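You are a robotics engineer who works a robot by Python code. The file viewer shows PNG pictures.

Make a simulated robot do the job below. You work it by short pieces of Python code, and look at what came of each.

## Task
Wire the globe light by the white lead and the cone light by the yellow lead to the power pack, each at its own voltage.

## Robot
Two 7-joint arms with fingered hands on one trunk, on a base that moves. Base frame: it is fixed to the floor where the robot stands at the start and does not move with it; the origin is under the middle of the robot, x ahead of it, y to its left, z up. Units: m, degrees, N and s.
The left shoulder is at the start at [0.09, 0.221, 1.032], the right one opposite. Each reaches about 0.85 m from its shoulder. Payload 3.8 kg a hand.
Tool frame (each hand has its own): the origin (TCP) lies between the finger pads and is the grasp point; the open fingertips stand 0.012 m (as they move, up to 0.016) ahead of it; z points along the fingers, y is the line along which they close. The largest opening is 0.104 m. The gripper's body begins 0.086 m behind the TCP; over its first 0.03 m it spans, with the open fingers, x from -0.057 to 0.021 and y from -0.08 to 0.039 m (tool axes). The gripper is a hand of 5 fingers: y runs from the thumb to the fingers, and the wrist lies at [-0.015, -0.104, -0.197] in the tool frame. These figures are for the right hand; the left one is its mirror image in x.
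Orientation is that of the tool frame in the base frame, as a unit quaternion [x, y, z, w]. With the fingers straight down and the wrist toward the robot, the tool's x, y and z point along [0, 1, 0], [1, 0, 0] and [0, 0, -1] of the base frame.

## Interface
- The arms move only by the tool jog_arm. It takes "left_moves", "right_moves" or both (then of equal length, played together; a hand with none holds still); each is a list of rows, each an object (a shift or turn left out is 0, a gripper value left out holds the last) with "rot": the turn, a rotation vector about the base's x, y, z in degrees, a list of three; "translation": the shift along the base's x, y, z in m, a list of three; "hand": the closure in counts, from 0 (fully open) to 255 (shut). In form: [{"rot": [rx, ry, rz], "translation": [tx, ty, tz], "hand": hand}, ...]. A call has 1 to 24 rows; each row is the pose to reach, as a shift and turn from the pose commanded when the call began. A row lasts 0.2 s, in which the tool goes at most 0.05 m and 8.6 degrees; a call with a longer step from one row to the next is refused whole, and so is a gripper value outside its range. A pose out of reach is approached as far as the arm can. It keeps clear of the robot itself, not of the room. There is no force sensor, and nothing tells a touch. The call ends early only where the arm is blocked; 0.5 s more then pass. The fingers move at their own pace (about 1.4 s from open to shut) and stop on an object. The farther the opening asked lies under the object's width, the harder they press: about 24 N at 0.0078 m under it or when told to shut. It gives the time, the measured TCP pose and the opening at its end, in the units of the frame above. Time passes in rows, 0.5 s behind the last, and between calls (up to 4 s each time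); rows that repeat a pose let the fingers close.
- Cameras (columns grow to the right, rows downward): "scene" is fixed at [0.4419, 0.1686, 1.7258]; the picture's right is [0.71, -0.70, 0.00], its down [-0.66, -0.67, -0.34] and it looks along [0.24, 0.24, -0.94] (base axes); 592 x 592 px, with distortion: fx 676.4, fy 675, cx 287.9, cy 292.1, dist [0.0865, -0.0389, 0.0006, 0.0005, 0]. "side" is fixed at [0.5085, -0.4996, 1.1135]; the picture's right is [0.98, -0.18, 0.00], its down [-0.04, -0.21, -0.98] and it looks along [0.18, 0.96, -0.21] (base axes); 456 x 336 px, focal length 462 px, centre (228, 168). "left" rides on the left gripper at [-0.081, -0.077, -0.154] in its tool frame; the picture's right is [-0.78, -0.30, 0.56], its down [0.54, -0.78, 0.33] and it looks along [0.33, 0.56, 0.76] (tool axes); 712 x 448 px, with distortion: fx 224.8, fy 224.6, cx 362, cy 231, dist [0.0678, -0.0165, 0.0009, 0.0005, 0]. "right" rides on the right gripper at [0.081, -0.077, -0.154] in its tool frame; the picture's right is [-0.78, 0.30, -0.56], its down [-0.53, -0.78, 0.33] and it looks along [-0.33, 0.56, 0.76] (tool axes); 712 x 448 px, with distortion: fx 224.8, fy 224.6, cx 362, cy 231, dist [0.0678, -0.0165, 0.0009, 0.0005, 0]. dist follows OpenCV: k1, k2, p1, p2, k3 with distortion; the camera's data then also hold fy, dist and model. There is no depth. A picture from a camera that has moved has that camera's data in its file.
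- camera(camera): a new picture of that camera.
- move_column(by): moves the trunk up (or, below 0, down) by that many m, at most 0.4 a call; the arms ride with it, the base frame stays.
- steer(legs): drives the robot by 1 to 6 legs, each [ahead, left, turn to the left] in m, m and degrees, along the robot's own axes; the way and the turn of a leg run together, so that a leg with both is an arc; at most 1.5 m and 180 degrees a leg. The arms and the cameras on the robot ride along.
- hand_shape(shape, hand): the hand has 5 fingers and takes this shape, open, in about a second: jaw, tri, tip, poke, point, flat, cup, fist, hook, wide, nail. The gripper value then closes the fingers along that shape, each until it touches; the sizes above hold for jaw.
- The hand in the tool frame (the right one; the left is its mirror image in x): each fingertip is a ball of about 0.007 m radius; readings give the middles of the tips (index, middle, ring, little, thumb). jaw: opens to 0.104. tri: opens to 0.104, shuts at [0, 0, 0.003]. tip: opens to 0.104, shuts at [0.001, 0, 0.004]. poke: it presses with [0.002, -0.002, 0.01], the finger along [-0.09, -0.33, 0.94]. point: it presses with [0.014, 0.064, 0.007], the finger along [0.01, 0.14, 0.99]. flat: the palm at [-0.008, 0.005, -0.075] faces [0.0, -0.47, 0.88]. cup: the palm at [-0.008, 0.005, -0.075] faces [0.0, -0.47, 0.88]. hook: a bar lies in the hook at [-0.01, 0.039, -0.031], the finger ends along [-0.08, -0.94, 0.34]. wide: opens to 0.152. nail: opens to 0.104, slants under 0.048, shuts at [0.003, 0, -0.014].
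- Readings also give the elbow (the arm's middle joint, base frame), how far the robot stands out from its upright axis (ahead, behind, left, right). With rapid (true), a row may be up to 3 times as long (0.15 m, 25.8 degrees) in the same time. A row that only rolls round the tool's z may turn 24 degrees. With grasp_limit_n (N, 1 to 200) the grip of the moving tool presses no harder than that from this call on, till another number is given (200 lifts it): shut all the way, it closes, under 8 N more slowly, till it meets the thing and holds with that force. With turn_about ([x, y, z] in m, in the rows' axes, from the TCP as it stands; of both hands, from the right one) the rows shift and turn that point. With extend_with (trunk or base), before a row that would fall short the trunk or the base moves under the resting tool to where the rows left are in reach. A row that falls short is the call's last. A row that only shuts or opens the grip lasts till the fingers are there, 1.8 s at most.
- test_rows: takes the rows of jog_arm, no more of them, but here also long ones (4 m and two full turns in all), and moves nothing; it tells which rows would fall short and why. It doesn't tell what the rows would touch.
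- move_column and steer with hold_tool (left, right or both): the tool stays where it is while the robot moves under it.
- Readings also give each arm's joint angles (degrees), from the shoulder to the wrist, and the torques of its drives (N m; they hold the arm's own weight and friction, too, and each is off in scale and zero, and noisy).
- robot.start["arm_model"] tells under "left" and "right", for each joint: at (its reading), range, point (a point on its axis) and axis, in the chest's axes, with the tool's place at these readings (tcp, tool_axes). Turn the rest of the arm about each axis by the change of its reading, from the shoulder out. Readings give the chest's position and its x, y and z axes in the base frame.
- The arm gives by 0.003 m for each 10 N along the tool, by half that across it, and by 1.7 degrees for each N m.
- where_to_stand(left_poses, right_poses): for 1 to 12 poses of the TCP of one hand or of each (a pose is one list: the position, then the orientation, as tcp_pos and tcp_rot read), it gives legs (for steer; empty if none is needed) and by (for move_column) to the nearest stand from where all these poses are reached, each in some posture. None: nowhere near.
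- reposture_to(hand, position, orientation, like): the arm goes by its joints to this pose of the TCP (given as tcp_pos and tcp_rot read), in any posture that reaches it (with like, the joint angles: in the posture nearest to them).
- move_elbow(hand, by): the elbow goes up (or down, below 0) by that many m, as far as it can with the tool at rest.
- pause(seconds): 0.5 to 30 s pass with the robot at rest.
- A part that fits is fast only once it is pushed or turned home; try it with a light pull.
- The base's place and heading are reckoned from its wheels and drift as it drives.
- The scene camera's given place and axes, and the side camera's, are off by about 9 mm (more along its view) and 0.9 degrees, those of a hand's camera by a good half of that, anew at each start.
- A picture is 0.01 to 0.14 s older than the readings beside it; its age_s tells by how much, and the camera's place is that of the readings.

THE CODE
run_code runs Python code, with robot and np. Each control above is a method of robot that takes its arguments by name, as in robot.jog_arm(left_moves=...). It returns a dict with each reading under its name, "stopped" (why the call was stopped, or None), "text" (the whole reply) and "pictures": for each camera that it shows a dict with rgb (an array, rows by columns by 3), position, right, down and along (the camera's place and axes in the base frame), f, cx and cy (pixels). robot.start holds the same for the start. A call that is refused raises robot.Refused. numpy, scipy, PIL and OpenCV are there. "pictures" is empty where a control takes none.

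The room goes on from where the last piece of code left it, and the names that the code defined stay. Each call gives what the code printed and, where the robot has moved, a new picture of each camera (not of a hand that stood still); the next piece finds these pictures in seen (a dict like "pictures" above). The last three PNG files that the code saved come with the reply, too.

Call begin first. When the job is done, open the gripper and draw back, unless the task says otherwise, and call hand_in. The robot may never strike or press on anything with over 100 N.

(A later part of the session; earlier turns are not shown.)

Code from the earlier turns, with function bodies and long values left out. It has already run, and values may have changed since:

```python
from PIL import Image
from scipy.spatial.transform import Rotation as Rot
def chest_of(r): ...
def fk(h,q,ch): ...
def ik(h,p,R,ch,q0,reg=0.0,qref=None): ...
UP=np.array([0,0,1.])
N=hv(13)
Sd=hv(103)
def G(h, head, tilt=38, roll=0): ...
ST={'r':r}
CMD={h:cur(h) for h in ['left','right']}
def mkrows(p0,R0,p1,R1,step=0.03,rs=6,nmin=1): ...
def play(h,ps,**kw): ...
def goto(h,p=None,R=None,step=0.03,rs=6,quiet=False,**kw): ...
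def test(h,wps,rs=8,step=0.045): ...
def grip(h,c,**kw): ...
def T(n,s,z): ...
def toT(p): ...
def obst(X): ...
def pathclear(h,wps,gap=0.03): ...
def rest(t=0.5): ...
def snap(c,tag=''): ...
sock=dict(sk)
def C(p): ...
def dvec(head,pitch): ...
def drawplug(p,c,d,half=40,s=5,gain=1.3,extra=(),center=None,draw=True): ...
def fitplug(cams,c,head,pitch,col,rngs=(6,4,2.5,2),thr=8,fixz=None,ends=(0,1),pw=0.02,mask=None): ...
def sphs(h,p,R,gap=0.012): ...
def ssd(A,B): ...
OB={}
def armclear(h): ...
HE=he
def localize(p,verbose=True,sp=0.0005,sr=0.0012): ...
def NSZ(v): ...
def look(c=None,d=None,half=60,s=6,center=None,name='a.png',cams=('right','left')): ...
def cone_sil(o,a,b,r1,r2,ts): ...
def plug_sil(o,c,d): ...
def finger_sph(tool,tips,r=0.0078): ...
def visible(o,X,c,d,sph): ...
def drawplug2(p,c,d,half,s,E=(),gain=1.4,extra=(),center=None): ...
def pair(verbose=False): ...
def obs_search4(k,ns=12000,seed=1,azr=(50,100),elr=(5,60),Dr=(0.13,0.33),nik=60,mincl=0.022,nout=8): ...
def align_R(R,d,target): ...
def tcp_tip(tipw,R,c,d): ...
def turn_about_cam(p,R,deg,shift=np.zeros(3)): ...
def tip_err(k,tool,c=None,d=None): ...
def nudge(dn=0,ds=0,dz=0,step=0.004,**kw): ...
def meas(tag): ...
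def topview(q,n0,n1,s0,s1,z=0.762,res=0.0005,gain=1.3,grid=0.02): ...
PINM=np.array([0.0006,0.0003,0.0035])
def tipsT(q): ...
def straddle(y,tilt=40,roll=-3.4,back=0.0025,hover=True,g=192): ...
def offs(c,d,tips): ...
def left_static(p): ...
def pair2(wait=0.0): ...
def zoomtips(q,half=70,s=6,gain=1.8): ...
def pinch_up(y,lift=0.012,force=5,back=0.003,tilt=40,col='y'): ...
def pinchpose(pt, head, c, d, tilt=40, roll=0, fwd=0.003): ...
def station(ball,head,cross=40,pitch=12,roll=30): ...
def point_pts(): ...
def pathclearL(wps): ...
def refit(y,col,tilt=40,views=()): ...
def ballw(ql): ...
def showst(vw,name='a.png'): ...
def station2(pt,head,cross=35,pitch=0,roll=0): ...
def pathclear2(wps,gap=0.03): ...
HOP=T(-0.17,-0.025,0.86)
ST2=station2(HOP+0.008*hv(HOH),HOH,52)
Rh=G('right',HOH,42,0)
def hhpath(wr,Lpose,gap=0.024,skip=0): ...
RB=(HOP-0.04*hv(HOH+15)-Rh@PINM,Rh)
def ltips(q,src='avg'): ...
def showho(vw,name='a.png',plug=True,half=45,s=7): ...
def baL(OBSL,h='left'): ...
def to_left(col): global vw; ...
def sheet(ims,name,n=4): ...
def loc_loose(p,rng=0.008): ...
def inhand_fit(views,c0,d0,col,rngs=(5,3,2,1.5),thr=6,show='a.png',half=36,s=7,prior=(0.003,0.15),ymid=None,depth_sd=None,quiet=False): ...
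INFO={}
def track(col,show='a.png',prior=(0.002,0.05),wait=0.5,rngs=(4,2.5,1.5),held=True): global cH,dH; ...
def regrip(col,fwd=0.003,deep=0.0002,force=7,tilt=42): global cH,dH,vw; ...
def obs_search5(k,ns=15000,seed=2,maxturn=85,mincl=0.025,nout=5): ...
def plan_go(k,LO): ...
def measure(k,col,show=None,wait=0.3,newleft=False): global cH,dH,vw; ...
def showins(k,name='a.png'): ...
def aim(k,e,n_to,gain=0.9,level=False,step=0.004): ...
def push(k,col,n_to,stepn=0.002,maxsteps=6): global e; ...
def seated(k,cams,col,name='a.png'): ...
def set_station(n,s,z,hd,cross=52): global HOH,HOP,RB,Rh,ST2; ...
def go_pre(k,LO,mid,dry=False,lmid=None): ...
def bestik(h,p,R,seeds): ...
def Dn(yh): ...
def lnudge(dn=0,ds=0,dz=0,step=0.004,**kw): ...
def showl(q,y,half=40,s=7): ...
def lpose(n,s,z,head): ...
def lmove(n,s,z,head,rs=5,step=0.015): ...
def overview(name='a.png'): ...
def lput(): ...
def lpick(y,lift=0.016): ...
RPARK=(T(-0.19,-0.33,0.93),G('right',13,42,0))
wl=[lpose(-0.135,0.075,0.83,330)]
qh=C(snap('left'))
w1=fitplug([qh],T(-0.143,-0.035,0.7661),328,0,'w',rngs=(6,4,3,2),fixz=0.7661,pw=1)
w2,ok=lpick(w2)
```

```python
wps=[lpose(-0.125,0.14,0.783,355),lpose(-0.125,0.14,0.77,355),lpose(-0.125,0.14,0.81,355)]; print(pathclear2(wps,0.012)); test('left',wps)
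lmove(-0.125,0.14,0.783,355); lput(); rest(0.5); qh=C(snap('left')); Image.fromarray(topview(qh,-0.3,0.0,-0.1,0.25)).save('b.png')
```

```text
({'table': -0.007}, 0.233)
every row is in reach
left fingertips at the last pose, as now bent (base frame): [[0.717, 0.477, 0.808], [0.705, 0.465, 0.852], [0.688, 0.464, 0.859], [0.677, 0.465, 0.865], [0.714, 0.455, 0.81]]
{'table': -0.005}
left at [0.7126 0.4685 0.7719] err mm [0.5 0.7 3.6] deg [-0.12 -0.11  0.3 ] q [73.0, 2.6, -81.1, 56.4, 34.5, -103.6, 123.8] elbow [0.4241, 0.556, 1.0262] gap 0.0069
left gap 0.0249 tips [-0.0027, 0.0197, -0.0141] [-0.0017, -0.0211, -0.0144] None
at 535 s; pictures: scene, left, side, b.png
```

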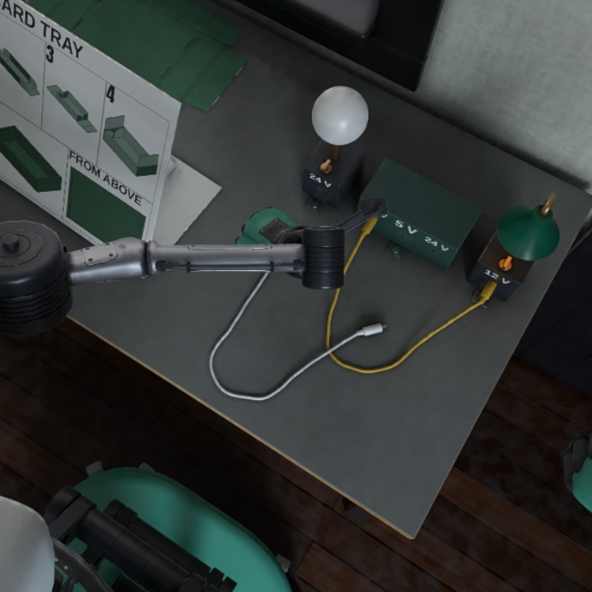

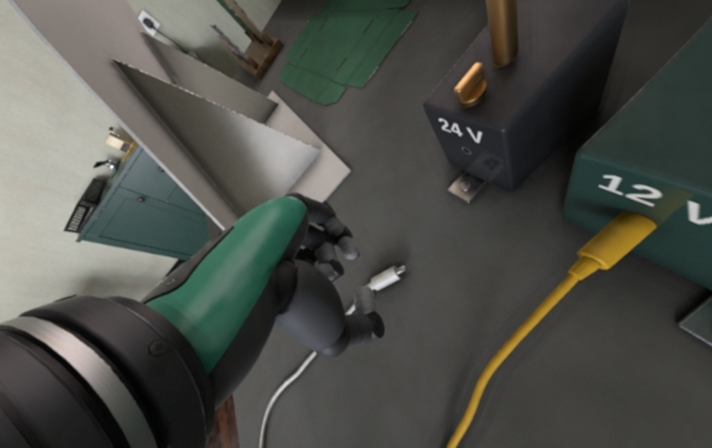

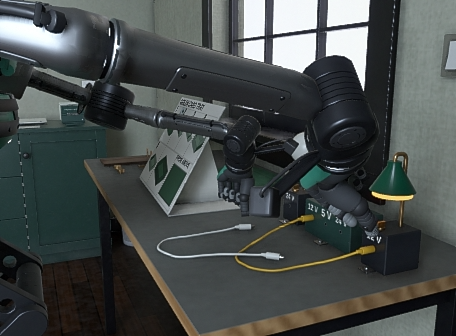

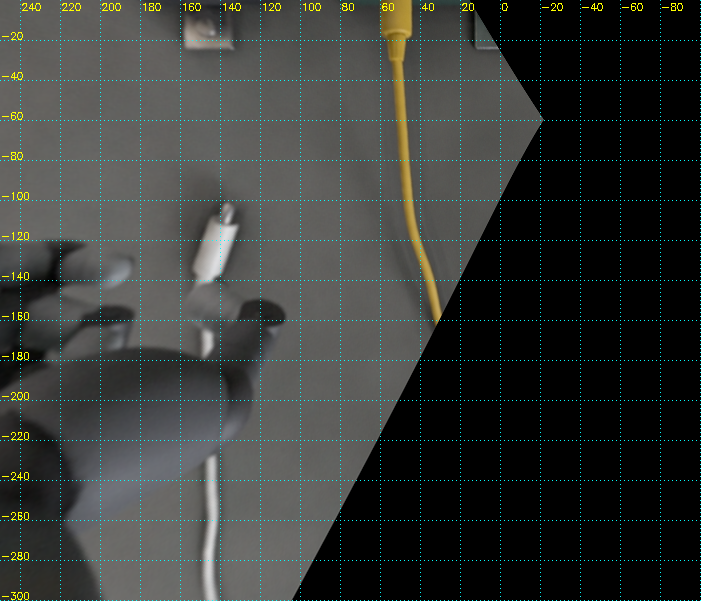

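```python
set_station(-0.165,-0.035,0.86,44)
LW=(ST2[0]-0.11*ST2[1][:,2]+0.02*UP,ST2[1]); print('LW',toT(LW[0]))
wl=[(CMD['left'][0]+0.06*UP-0.05*N,CMD['left'][1]),LW]
print(pathclear2(wl,0.1)); test('left',wl)
Rp=G('right',w1[3],40,-3.4); PK=(w1[:3]-Rp@PINM,Rp)
print('pick vs LW',hhpath([(PK[0]+0.03*UP,Rp),PK,(PK[0]+0.012*UP,Rp),RB],LW), 'RB vs ST2',ssd(sphs('left',*ST2,0.024),sphs('right',*RB,0.012)))
for i,c in enumerate(OB['p24']): print(i,np.round(c[:8],3),toT(c[8]),toT(c[8]+c[9]@HE['left'][0]))
```

```text
left {'table': 0.037, 'globe': 0.038, 'sign': 0.05} [ 56.  12. -49.  65.  89. -70. 111.] 0.0 35 arm 0.053 right {} hh 0.009
LW [-0.1449  0.0818  0.8803]
({'table': 0.022, 'globe': 0.066, 'sign': -0.056}, 0.26)
every row is in reach
left fingertips at the last pose, as now bent (base frame): [[0.71, 0.42, 0.86], [0.695, 0.451, 0.884], [0.679, 0.458, 0.887], [0.666, 0.462, 0.889], [0.71, 0.42, 0.901]]
pick vs LW 0.0312 RB vs ST2 0.03486998803743982
0 [ 0.035  0.211 70.621 42.146  8.    20.957  0.029  0.045] [-0.2118 -0.0001  0.8376] [-0.0823  0.0981  0.9413]
1 [ 0.064  0.209 84.321 36.393  6.    21.008  0.025  0.037] [-0.1945  0.0101  0.8619] [-0.0471  0.1179  0.9237]
2 [ 0.086  0.231 66.476 42.468  6.    25.408  0.043  0.036] [-0.203  -0.0114  0.8449] [-0.0983  0.1067  0.9556]
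3 [ 0.091  0.245 56.067 40.77   6.    12.404  0.042  0.049] [-0.2228 -0.0287  0.8527] [-0.134   0.1047  0.9599]
4 [ 0.093  0.269 70.886 42.433  8.    27.337  0.035  0.072] [-0.2063  0.0567  0.8468] [-0.0955  0.1386  0.9816]
at 535 s; pictures: scene, side
```

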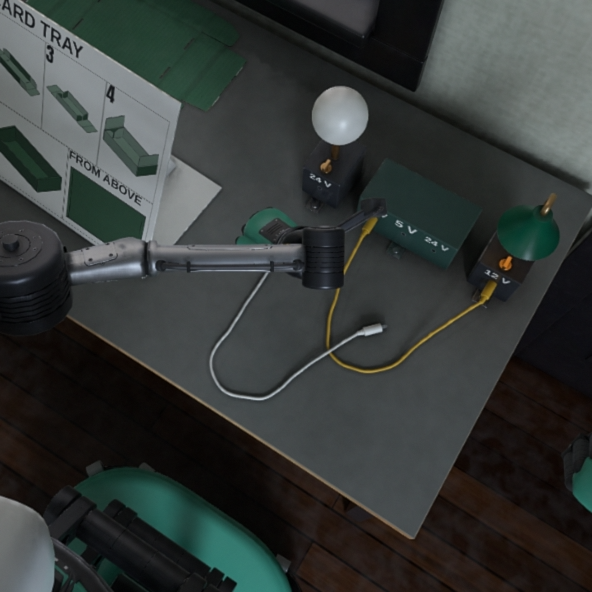

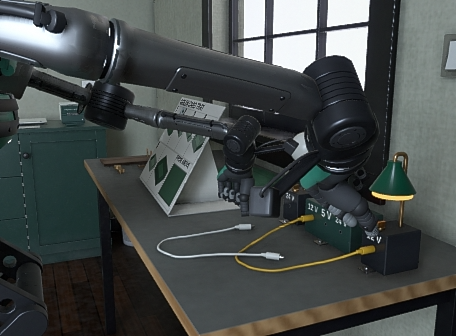

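```python
def path_sph(h,wps,gap,step=0.015,rs=6):
    out=[sphs(h,*wps[0],gap)]
    for a,b in zip(wps[:-1],wps[1:]): out+=[sphs(h,pp,RR,gap) for pp,RR in mkrows(*a,*b,step,rs)]
    return np.vstack([o[0] for o in out]),np.concatenate([o[1] for o in out])
def ocl(S_,skip=()): return {k:round(float((v-S_[1]).min()),3) for k,v in obst(S_[0]).items() if k not in skip}
def find_wait(PK,n=400,seed=0):
    rng=np.random.default_rng(seed); SR=path_sph('right',[(PK[0]+0.03*UP,PK[1]),PK,(PK[0]+0.012*UP,PK[1]),RB],0.024,0.03,12); SB=sphs('right',*RB,0.012); out=[]
    for i in range(n):
        d=rng.uniform([-0.06,0,0],[0.03,0.12,0.09]); rv=rng.normal(size=3)*np.radians(14)
        P=(ST2[0]+d[0]*N+d[1]*Sd+d[2]*UP,Rot.from_rotvec(rv).as_matrix()@ST2[1]); S_=sphs('left',*P,0.024)
        a=min(ocl(S_).values()); b=ssd(S_,SR)
        if min(a,b)<0.025: continue
        S2=path_sph('left',[P,ST2],0.024,0.03,10); c=min(ocl(S2).values()); d_=ssd(S2,SB)
        out.append((min(a,b,c+0.01,d_+0.01)-0.0002*np.degrees(np.linalg.norm(rv)),a,b,c,d_,P))
    out.sort(key=lambda x:-x[0])
    for o in out[:4]: print(np.round(o[:5],3),toT(o[5][0]))
    return out
WT=find_wait(PK,700); LW=WT[0][5]
for mid in [(-0.17,0.09,0.89),(-0.2,0.05,0.9),(-0.19,0.07,0.92)]:
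    wl=[(CMD['left'][0]+0.03*UP,CMD['left'][1]),(T(*mid),CMD['left'][1]),LW]
    print(mid,ocl(path_sph('left',wl,0.03)))
```

```text
[0.04  0.052 0.047 0.038 0.035] [-0.2063  0.0726  0.9221]
[0.04  0.057 0.048 0.037 0.035] [-0.1826  0.0765  0.9273]
[0.04  0.069 0.063 0.038 0.035] [-0.2157  0.0888  0.9181]
[0.038 0.08  0.058 0.038 0.035] [-0.1746  0.0794  0.9444]
(-0.17, 0.09, 0.89) {'table': 0.053, 'pack': 0.131, 'gbox': 0.096, 'cbox': 0.196, 'knobs': 0.108, 'globe': 0.104, 'cone': 0.156, 'sign': 0.052}
(-0.2, 0.05, 0.9) {'table': 0.053, 'pack': 0.131, 'gbox': 0.096, 'cbox': 0.196, 'knobs': 0.108, 'globe': 0.104, 'cone': 0.155, 'sign': 0.052}
(-0.19, 0.07, 0.92) {'table': 0.053, 'pack': 0.131, 'gbox': 0.096, 'cbox': 0.196, 'knobs': 0.108, 'globe': 0.104, 'cone': 0.156, 'sign': 0.052}
at 535 s; pictures: none, as the robot has not moved
```

```python
goto('left',CMD['left'][0]+0.03*UP,quiet=True); goto('left',T(-0.19,0.08,0.91),quiet=True)
r=robot.hand_shape(shape='tip',hand='left'); ST['r']=r; grip('left',195,grasp_limit_n=200)
test('left',[LW]); goto('left',*LW); print(armclear('left'))
wr=[(T(-0.16,-0.12,0.87),G('right',355,41,0)),(PK[0]+0.03*UP,PK[1])]
print(pathclear('right',wr,0.024),hhpath([CMD['right']]+wr,LW)); test('right',wr)
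```

```text
left gap 0.0197 tips [0.0003, 0.0189, 0.0037] [0.0001, -0.0193, 0.0034] None
every row is in reach
left fingertips at the last pose, as now bent (base frame): [[0.652, 0.385, 0.903], [0.626, 0.42, 0.939], [0.609, 0.421, 0.944], [0.596, 0.422, 0.946], [0.654, 0.375, 0.941]]
left at [0.6526 0.384  0.9212] err mm [ 2.1  1.1 -0.9] deg [-0.28  0.12  0.03] q [73.1, 44.9, -71.8, 107.4, 86.2, -60.6, 154.6] elbow [0.3216, 0.7379, 1.0582] gap 0.0217
{}
{'table': 0.029, 'pack': 0.118, 'gbox': 0.152, 'cbox': 0.142, 'knobs': 0.157, 'globe': 0.197, 'cone': 0.139, 'sign': 0.236} 0.0471
right hand would fall short: row 9 (row 9: joint 1, 2 at its end (1 is at the shoulder); short by 0.018 m and 4.0 degrees; another posture of the arm reaches the last pose; with extend_with the robot looks for a place from which the rows are in reach)
right fingertips at the last pose, as now bent (base frame): [[0.746, 0.31, 0.797], [0.711, 0.3, 0.84], [0.716, 0.293, 0.857], [0.718, 0.29, 0.869], [0.727, 0.276, 0.795]]
at 544 s; pictures: scene, left, side
```

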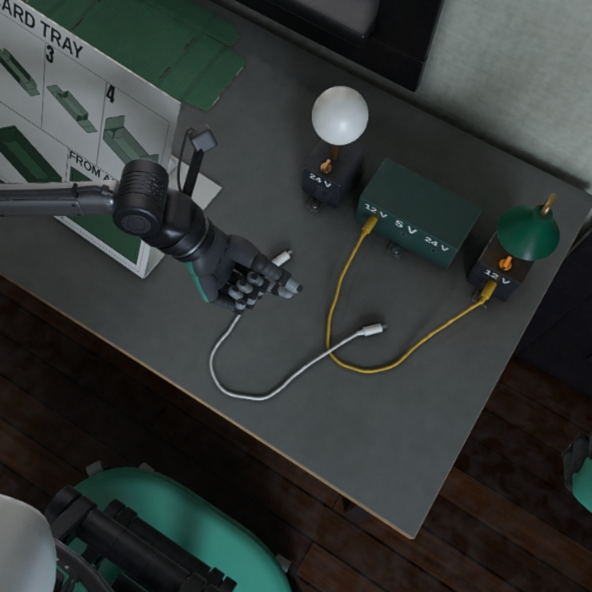

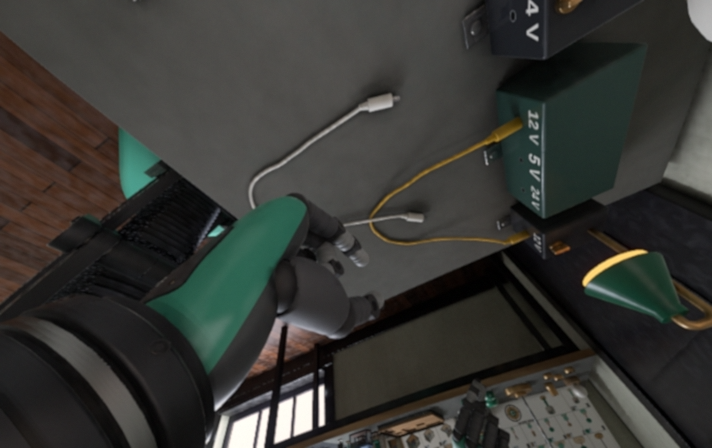

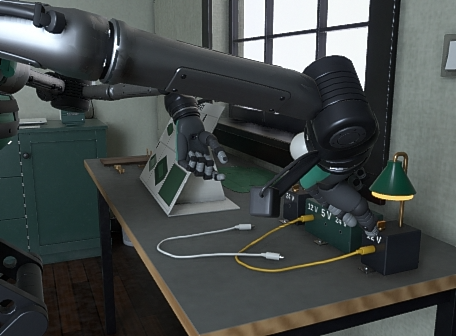

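```python
r=robot.move_elbow(hand='right',by=-0.1); ST['r']=r; print(r['right_joint angles'],r['right_elbow'],r['stopped'],armclear('right'))
test('right',wr)
goto('right',*wr[0]); print(armclear('right')); test('right',[wr[1],PK,RB])
```

```text
[115.2, 93.2, -113.7, 97.6, -45.0, 49.1, 59.6] [0.345, -0.205, 1.1303] None {}
right hand would fall short: row 9 (row 9: joint 1, 2 at its end (1 is at the shoulder); short by 0.009 m and 2.0 degrees; another posture of the arm reaches the last pose; with extend_with the robot looks for a place from which the rows are in reach)
right fingertips at the last pose, as now bent (base frame): [[0.746, 0.31, 0.797], [0.711, 0.3, 0.84], [0.716, 0.293, 0.857], [0.718, 0.29, 0.869], [0.727, 0.276, 0.795]]
right at [0.7406 0.2077 0.8691] err mm [ 1.7  2.1 -0.9] deg [ 0.17 -0.01  0.29] q [103.0, 70.7, -113.1, 119.7, -135.7, 25.9, 170.8] elbow [0.4483, -0.1514, 1.1291] gap 0.0241
{}
right hand would fall short: row 3, 4, 5, 6 (row 3: joint 5, 7 at its end (1 is at the shoulder); short by 0.008 m and 2.0 degrees; another posture of the arm reaches the last pose; with extend_with the robot looks for a place from which the rows are in reach)
right fingertips at the last pose, as now bent (base frame): [[0.683, 0.267, 0.86], [0.68, 0.232, 0.904], [0.686, 0.234, 0.92], [0.69, 0.236, 0.933], [0.71, 0.239, 0.86]]
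at 550 s; pictures: scene, right, side
```

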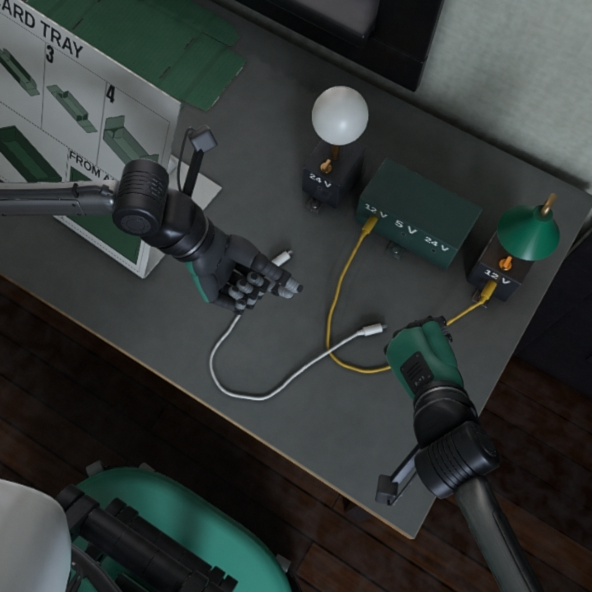

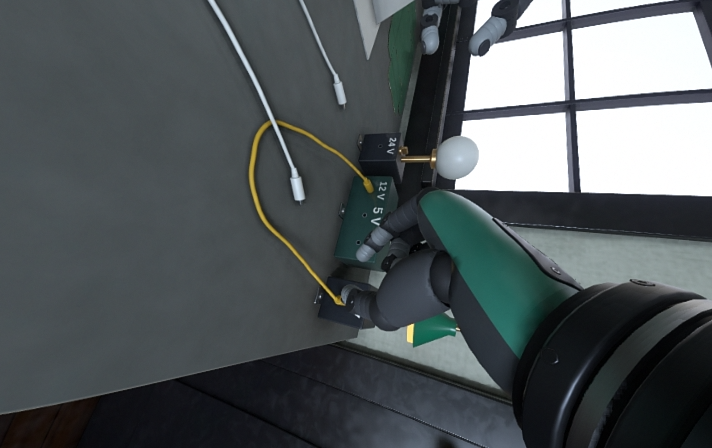

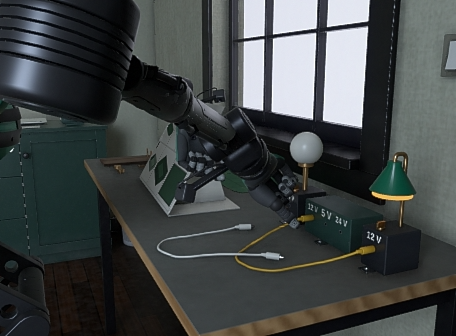

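```python
ch=chest_of(ST['r'])
for P in (wr[0],PK,RB): 
    q,e_,m=ik('right',*P,ch,np.array([40,45,-40,100,-80,20,90.])); print(np.round(q),round(e_,3),round(m),np.round(fk('right',q,ch)[2][3],3))
r=robot.move_elbow(hand='right',by=-0.15); ST['r']=r; print(r['right_joint angles'],r['right_elbow'],r['stopped'],armclear('right'))
test('right',[wr[1],PK,RB])
```

```text
[  28.   58.  -28.  120. -130.   48.  138.] 0.001 24 [ 0.401 -0.137  0.986]
[  36.   37.  -47.  107. -164.   56.  172.] 2.976 0 [ 0.431 -0.047  0.924]
[ 51.  62. -51. 105. -68.  54.  65.] 0.0 39 [ 0.441 -0.135  1.031]
[26.8, 55.2, -26.0, 119.4, -129.9, 49.6, 135.8] [0.4009, -0.1282, 0.9752] None {}
right hand would fall short: row 3, 4, 5, 6 (row 3: joint 5, 7 at its end (1 is at the shoulder); short by 0.009 m and 2.0 degrees; another posture of the arm reaches the last pose; with extend_with the robot looks for a place from which the rows are in reach)
right fingertips at the last pose, as now bent (base frame): [[0.683, 0.267, 0.86], [0.68, 0.232, 0.904], [0.686, 0.234, 0.92], [0.69, 0.236, 0.933], [0.71, 0.239, 0.86]]
at 552 s; pictures: scene, side
```

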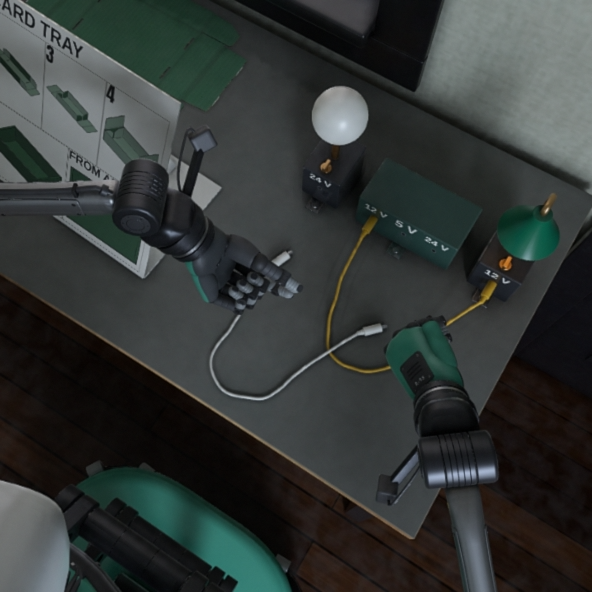

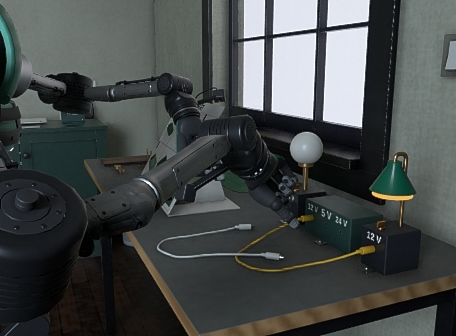

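```python
ch=chest_of(ST['r']); Rins=G('right',13,42,0); cN=np.array([-0.0018,-0.0018,0.006]); dN=Rins.T@N
Rp2=G('right',355,40,-3.4)
poses={'wr0':wr[0],'PK':PK,'RB':RB,'HO':(HOP-Rh@PINM,Rh),'p24':(tcp_tip(sock['p24']+0.0095*N,Rins,cN,dN),Rins),'PK2':(T(-0.125,0.142,0.768),Rp2),'globe':(tcp_tip(sock['globe']+0.0095*N,Rins,cN,dN),Rins),'globe-5':(tcp_tip(sock['globe']-0.05*N,Rins,cN,dN),Rins)}
for k,P in poses.items():
    a=ik('right',*P,ch,np.array([40,45,-40,100,-100,40,100.])); b=ik('right',*P,ch,np.array([40,45,-40,100,50,-40,-50.]))
    print(k,np.round(a[0]),round(a[1],2),round(a[2]),'|',np.round(b[0]),round(b[1],2),round(b[2]))
```

```text
wr0 [  23.   50.  -20.  120. -131.   54.  132.] 0.0 24 | [ 29.  57. -29. 120.  50. -48. -42.] 0.0 24
PK [  36.   37.  -48.  106. -164.   55.  172.] 2.96 0 | [ 32.  33. -48. 108.  -1. -57.  -0.] 0.0 36
RB [ 56.  63. -57. 104. -65.  53.  64.] 0.0 40 | [  40.   55.  -36.  104.  104.  -62. -112.] 0.0 40
HO [ 60.  55. -59.  98. -69.  54.  67.] 0.0 46 | [  47.   49.  -42.   98.  101.  -62. -110.] 0.0 46
p24 [ 62.  35. -59.  71. -94.  38.  90.] 0.0 58 | [ 57.  32. -49.  71.  80. -42. -91.] 0.0 55
PK2 [  55.   20.  -71.   89. -164.   44.  172.] 0.35 0 | [ 50.  18. -65.  89.  13. -45. -13.] 0.0 41
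globe [  70.   11.  -71.   58. -114.   32.  116.] 0.0 34 | [ 71.  11. -74.  58.  67. -31. -63.] 0.0 34
globe-5 [  58.   17.  -62.   79. -134.   40.  128.] 0.0 30 | [ 62.  19. -68.  79.  48. -37. -48.] 0.0 42
at 552 s; pictures: none, as the robot has not moved
```

```python
SL=sphs('left',*CMD['left'],0.024)
for qa in ([27,55,-26,119,-130,8,136],[35,65,-26,115,-130,8,136],[40,70,-30,112,-120,8,126]):
    qa=np.array(qa,float); p,R,_=fk('right',qa,ch); qb=qa+np.array([0,0,0,0,180,-16,-180])
    m=9;mh=9
    for a in np.linspace(0,1,13):
        pp,RR,_=fk('right',qa+(qb-qa)*a,ch); S_=sphs('right',pp,RR,0.024); m=min(m,min(ocl(S_).values())); mh=min(mh,ssd(S_,SL))
    S2=path_sph('right',[CMD['right'],(p,R)],0.024)
    print(toT(p),np.round(R[:,2],2),'flip clear',round(m,3),round(mh,3),'path',min(ocl(S2).values()),round(ssd(S2,SL),3))
```

```text
[-0.116  -0.0612  1.0112] [ 0.89  0.34 -0.3 ] flip clear 0.137 0.12 path 0.1 0.1
[-0.0811 -0.1421  1.0657] [ 0.96  0.19 -0.21] flip clear 0.136 0.2 path 0.1 0.111
[-0.0696 -0.1783  1.0704] [ 0.97  0.13 -0.2 ] flip clear 0.133 0.229 path 0.1 0.111
at 552 s; pictures: none, as the robot has not moved
```

```python
qa=np.array([35,65,-26,115,-130,8,136.]); p,R,_=fk('right',qa,ch)
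goto('right',p,R); qn=np.array(ST['r']['right_joint angles'],float)
like=qn+np.array([0,0,0,0,180,-2*qn[5],-180]); print(like)
if abs(qn[5])<20 and qn[4]<-30:
    r=robot.reposture_to(hand='right',position=[float(x) for x in p],orientation=[float(x) for x in Rot.from_matrix(R).as_quat()],like=[float(x) for x in like]); ST['r']=r
    print(r['right_joint angles'],r['right_tcp_pos'],p,r['stopped'])
    test('right',[wr[0],wr[1],PK,RB])
```

```text
right at [0.8227 0.202  1.0625] err mm [ 1.9  0.2 -3.2] deg [-0.2  -0.   -0.16] q [30.0, 59.4, -18.2, 114.9, -117.1, 12.8, 118.5] elbow [0.4078, -0.1431, 0.9972] gap 0.0241
[ 30.   59.4 -18.2 114.9  62.9 -12.8 -61.5]
[30.1, 60.6, -18.7, 115.7, 59.3, -12.0, -56.7] [0.8203, 0.2015, 1.0656] [0.8208 0.2018 1.0657] None
every row is in reach
right fingertips at the last pose, as now bent (base frame): [[0.682, 0.267, 0.86], [0.678, 0.231, 0.904], [0.685, 0.234, 0.921], [0.688, 0.236, 0.933], [0.709, 0.239, 0.861]]
at 558 s; pictures: scene, right, side
```

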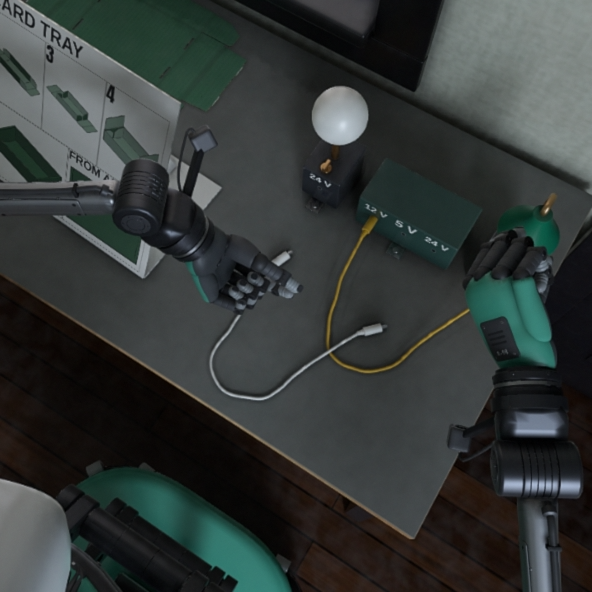

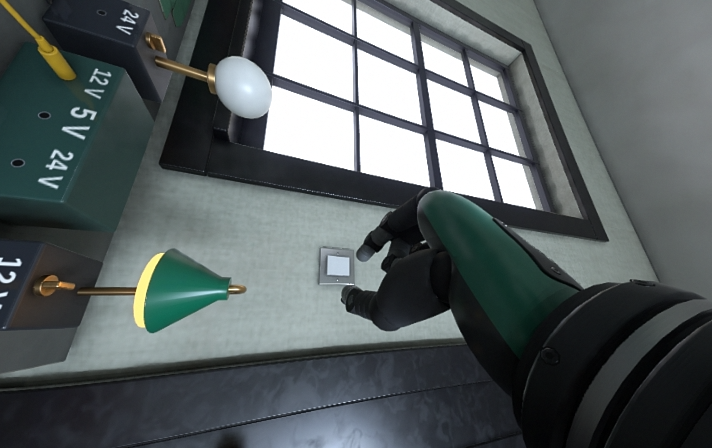

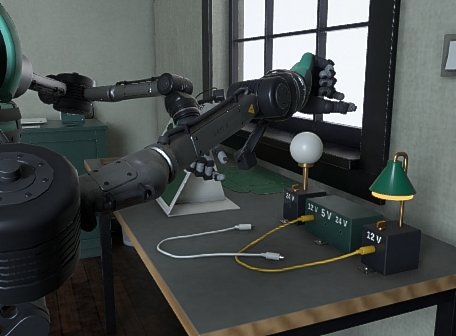

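```python
P=(T(-0.12,-0.08,0.85),G('right',13,42,0)); S2=path_sph('right',[CMD['right'],wr[0],P],0.024); print(min(ocl(S2).values()),ssd(S2,SL))
goto('right',*wr[0]); goto('right',*P); rest(); p_=snap('right'); qa=localize(p_); qa2=loc_loose(p_)
goto('right',*wr[1]); rest(); p_=snap('right'); qb=localize(p_); qb2=loc_loose(p_); print(armclear('right'))
y=fitplug([qa2,qb2],w1[:3],w1[3],0,'w',rngs=(5,3,2),fixz=0.7661,pw=1); y_=fitplug([qb],w1[:3],w1[3],0,'w',rngs=(5,3,2),fixz=0.7661,pw=1)
sheet([drawplug(q,y[:3],dvec(*y[3:]),36,8) for q in (qa2,qb2)],'a.png',2)
```

```text
0.08 0.09521633652806984
right at [0.7404 0.2073 0.8708] err mm [1.5 1.7 0.8] deg [-0.   0.1  0.1] q [27.9, 56.6, -27.1, 119.6, 50.6, -49.1, -43.2] elbow [0.4006, -0.1317, 0.9797] gap 0.0241
right at [0.7696 0.2535 0.8497] err mm [ 0.7 -0.1 -0.3] deg [ 0.09 -0.11 -0.05] q [38.4, 49.0, -35.2, 103.7, 71.9, -47.4, -75.7] elbow [0.4308, -0.0987, 0.971] gap 0.0241
loc right 6 feat, shift mm [-0.28  0.31 -0.57] rms px 0.036 tool-cmd (n,s,z) mm [ 0.58  0.06 -1.12]
loc right 6 [-0.28  0.31 -0.58  0.32  0.34  0.38]
right at [0.733  0.2957 0.8002] err mm [-0.2  1.7  1. ] deg [-0.22  0.17 -0.06] q [24.3, 25.2, -35.2, 111.7, 0.0, -61.9, -14.8] elbow [0.383, -0.0037, 0.8797] gap 0.0241
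loc right 5 feat, shift mm [-0.67 -0.63 -0.29] rms px 0.046000000000000006 tool-cmd (n,s,z) mm [0.31 1.01 1.23]
loc right 5 [-0.68 -0.7  -0.29 -0.83  0.    0.47]
{}
fit [  0.7368   0.2947   0.7662 329.9766  -0.0265] T [-0.142  -0.0327  0.7662] med res 0.17 n 51
fit [  0.7367   0.2947   0.7661 330.0329  -0.0088] T [-0.1421 -0.0327  0.7661] med res 0.11 n 28
at 565 s; pictures: scene, right, side, a.png
```

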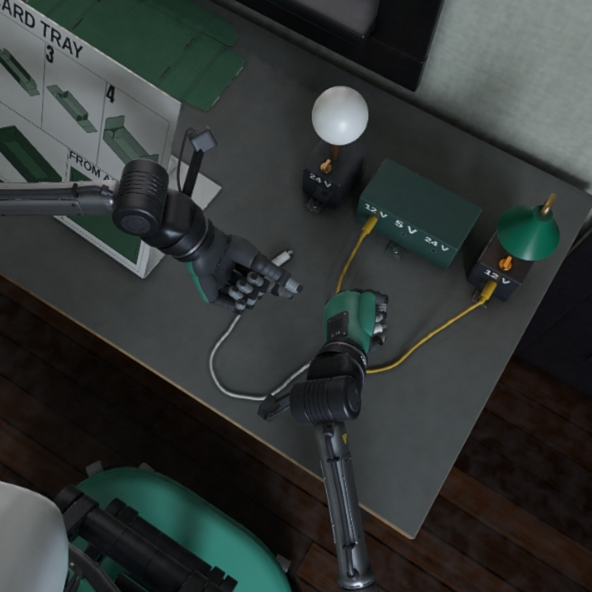

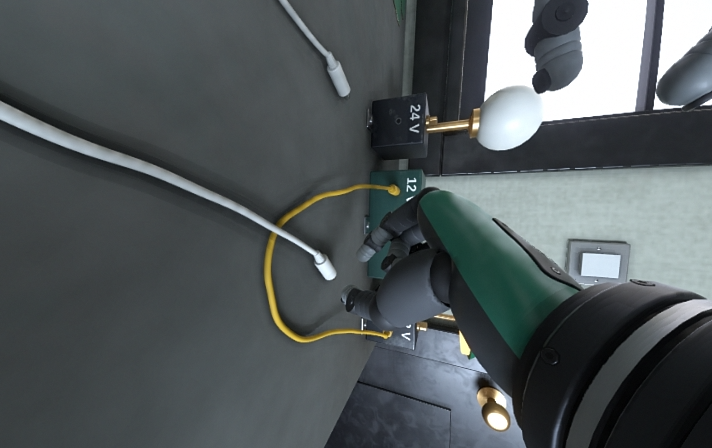

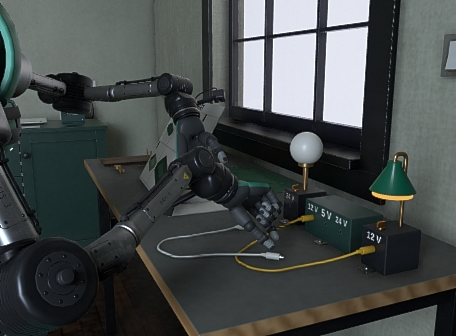

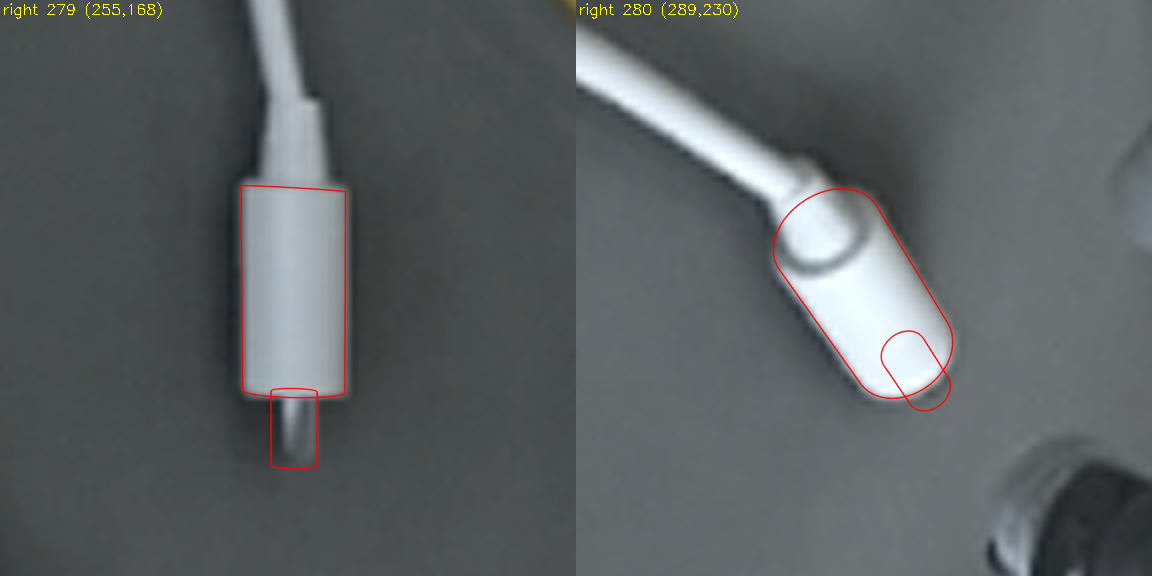

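```python
w1=y; cH,dH,q=pinch_up(w1,back=0.004,col='w')
sep=np.linalg.norm(q['right_tips'][0]-q['right_tips'][4])
import shutil; shutil.copy('a.png','c.png')
if sep>0.019 and INFO['n'][0]>=10:
    p0,R0=CMD['right']; RA=(p0+0.035*UP-0.01*N,R0)
    play('right',mkrows(p0,R0,*RA,0.015)+mkrows(*RA,*RB,0.015,6)); print(ST['r']['right_joint angles'],armclear('right'))
    goto('left',*ST2,step=0.025)
    q=track('w',show=None); vw=[(q,q['tool']),(C(snap('left')),q['tool'])]; showho(vw)
```

```text
clear {'table': 0.011, 'pack': 0.118, 'gbox': 0.151, 'cbox': 0.149, 'knobs': 0.174, 'globe': 0.201, 'cone': 0.169, 'sign': 0.234}
right gap 0.0241 tips [0.0001, 0.0189, 0.0041] [0.0002, -0.0197, 0.0033] None
pinch err [0.9 0.9 0.3]
pinch err [ 0.2  0.4 -0. ]
right gap 0.0183 tips [-0.0002, 0.0158, 0.0034] [0.0001, -0.0173, 0.0028] None
right gap 0.007 tips [0.0012, 0.009, 0.0043] [-0.0019, -0.0135, 0.0027] None
tips [[-0.1394 -0.0237  0.7676]
 [-0.1538 -0.0413  0.7694]]
c [-0.37 -1.4   9.13] tip(tool) [-17.12  -1.57  23.55] head -30.4 pitch -0.7 sd [0.78 0.58 0.51] bias [0.14]  n [18] med 0.38
plug centre from pinch: fwd 3.8 down 4.0 sep 22.4
[38.0, 54.1, -32.9, 104.0, 102.3, -63.9, -112.0] {}
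left at [0.7229 0.2959 0.8596] err mm [ 3.2 -0.4 -0.7] deg [-0.    0.   -0.16] q [66.4, 18.2, -66.4, 66.9, 105.3, -61.4, 111.4] elbow [0.387, 0.629, 0.9937] gap 0.0217
c [-0.6  -1.93  9.12] tip(tool) [-18.59  -1.58  21.95] head 45.1 pitch 6.5 sd [0.48 0.57 0.54] bias [0.12]  n [21] med 0.31
plug centre from pinch: fwd 4.4 down 3.6 sep 22.6
left tips T [[-0.1552 -0.0299  0.8396]
 [-0.1551 -0.0297  0.8778]]
at 582 s; pictures: scene, right, left, side, c.png, a.png
```

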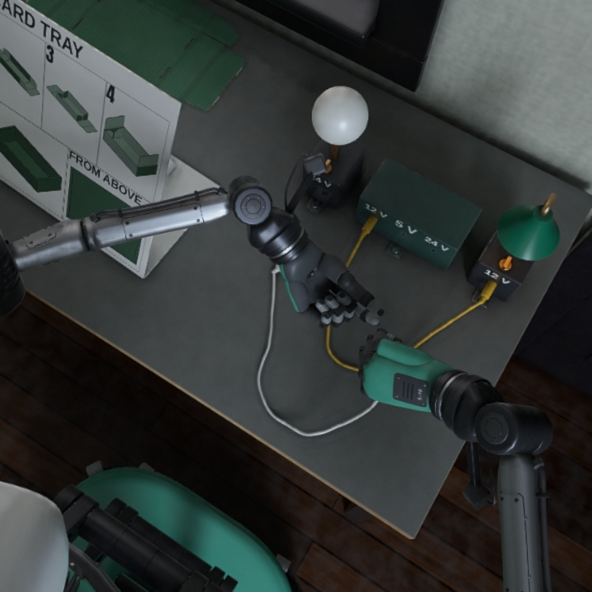

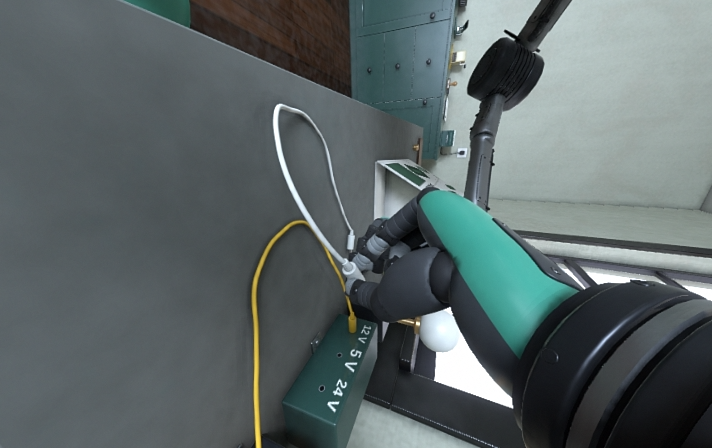

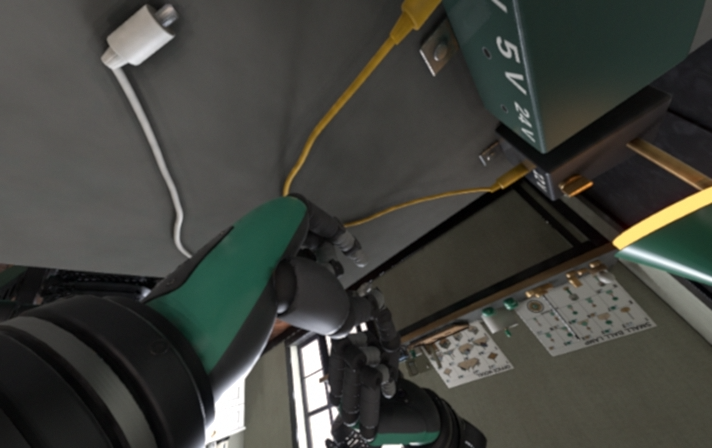

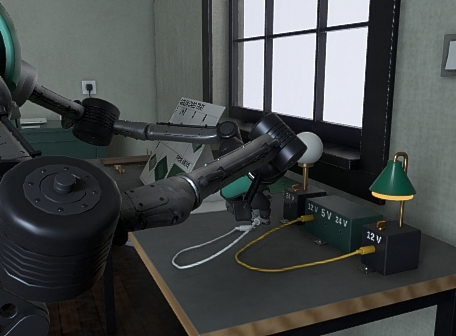

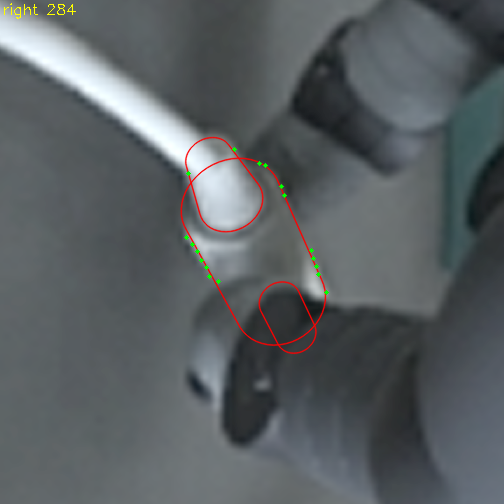

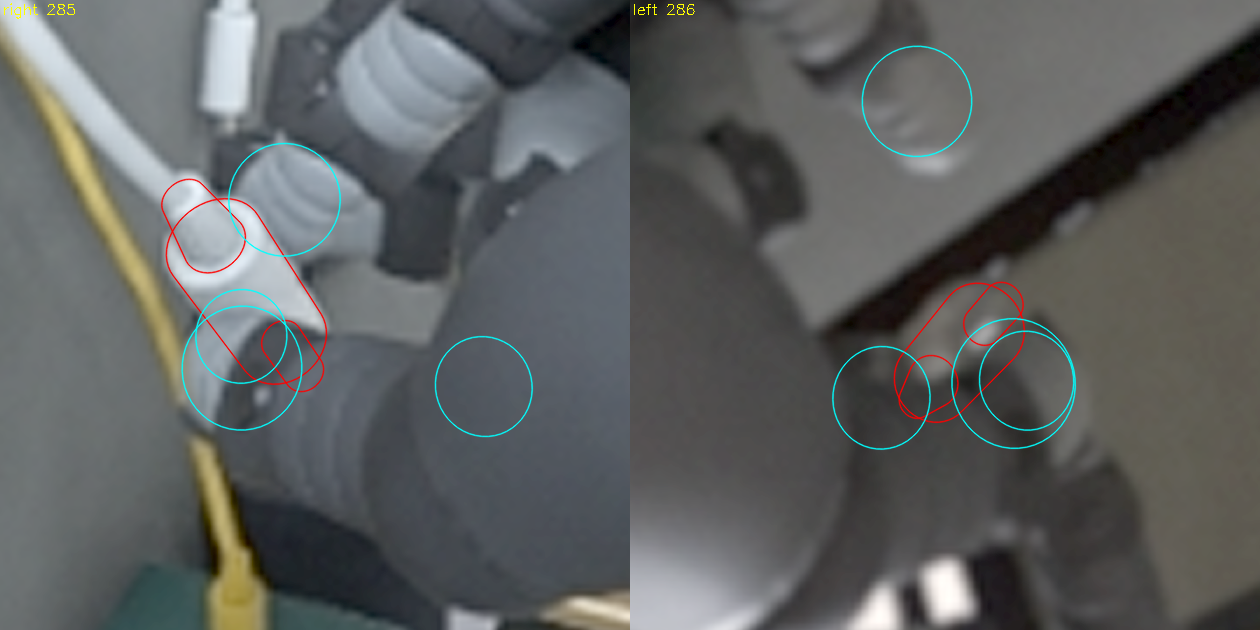

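```python
to_left('w'); showho(vw)
```

```text
plug front - left pinch [-26.9 -31.1  -1.9]
c [-0.62 -1.73  9.03] tip(tool) [-18.84  -1.28  21.54] head 45.3 pitch 7.5 sd [0.34 0.44 0.43] bias [-0.04]  n [21] med 0.15
plug centre from pinch: fwd 4.1 down 4.1 sep 22.1
plug front - left pinch [ 0.1 -0.2 -0.8]
final [ 0.1 -0.2 -0.8]
left tips T [[-0.1551 -0.0298  0.8397]
 [-0.1549 -0.0297  0.8779]]
at 584 s; pictures: scene, right, left, side, a.png
```

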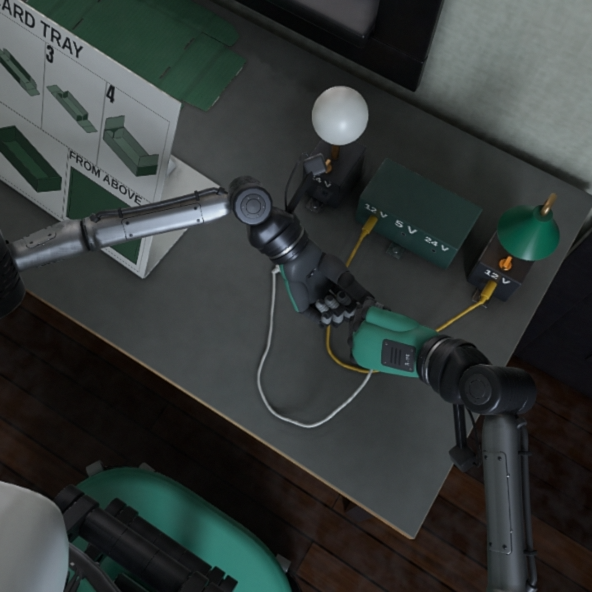

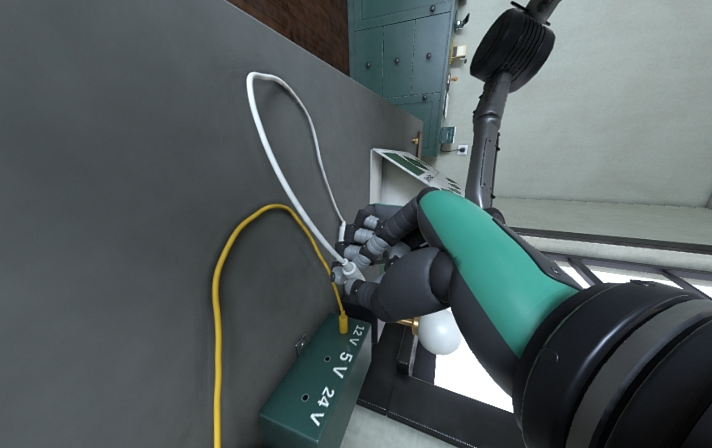

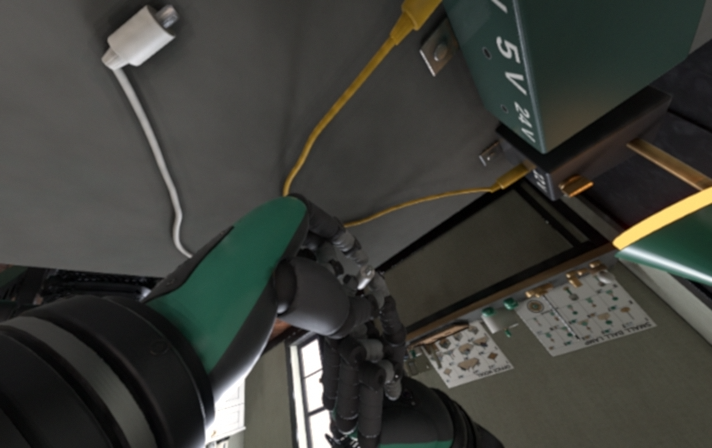

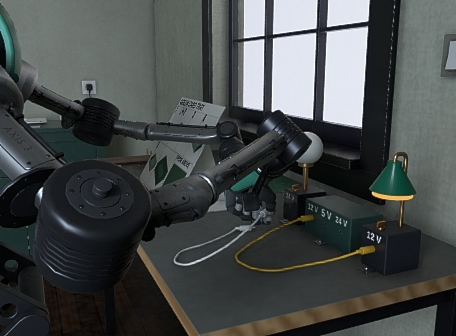

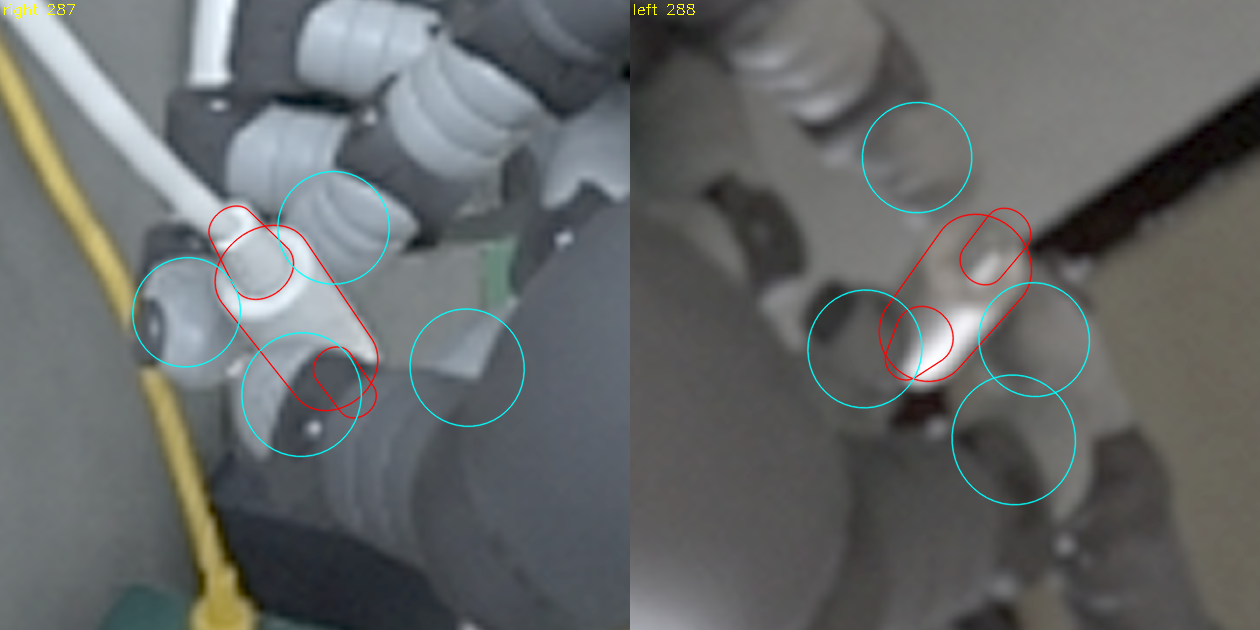

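```python
grip('left',255,grasp_limit_n=6); rest(1.0); lt=np.array(ST['r']['left_fingertips']); print('left sep',np.linalg.norm(lt[0]-lt[4]).round(4),lt[[0,4]])
q=track('w',show=None,wait=0); vw=[(q,q['tool']),(C(snap('left')),q['tool'])]; b=showho(vw); t,R=q['tool']
v=(t+R@cH)-b.mean(0); dw=R@dH; print('plug centre - left pinch: along',(v@dw*1000).round(1),'lateral',np.round(NSZ(v-dw*(v@dw))*1000,1))
```

```text
left gap 0.0049 tips [-0.0006, 0.011, 0.0048] [0.0004, -0.0113, 0.0034] None
left sep 0.0224 [[-0.0006  0.011   0.0048]
 [ 0.0004 -0.0113  0.0034]]
c [-1.28 -1.59  8.49] tip(tool) [-19.79  -0.5   20.51] head 46.9 pitch 9.0 sd [0.67 0.76 1.11] bias [-0.2]  n [19] med 0.48
plug centre from pinch: fwd 3.6 down 3.9 sep 22.6
left tips T [[-0.1545 -0.0311  0.8473]
 [-0.1553 -0.0296  0.8696]]
plug centre - left pinch: along -5.6 lateral [-0.2 -0.   1.1]
at 586 s; pictures: scene, left, side, a.png
```

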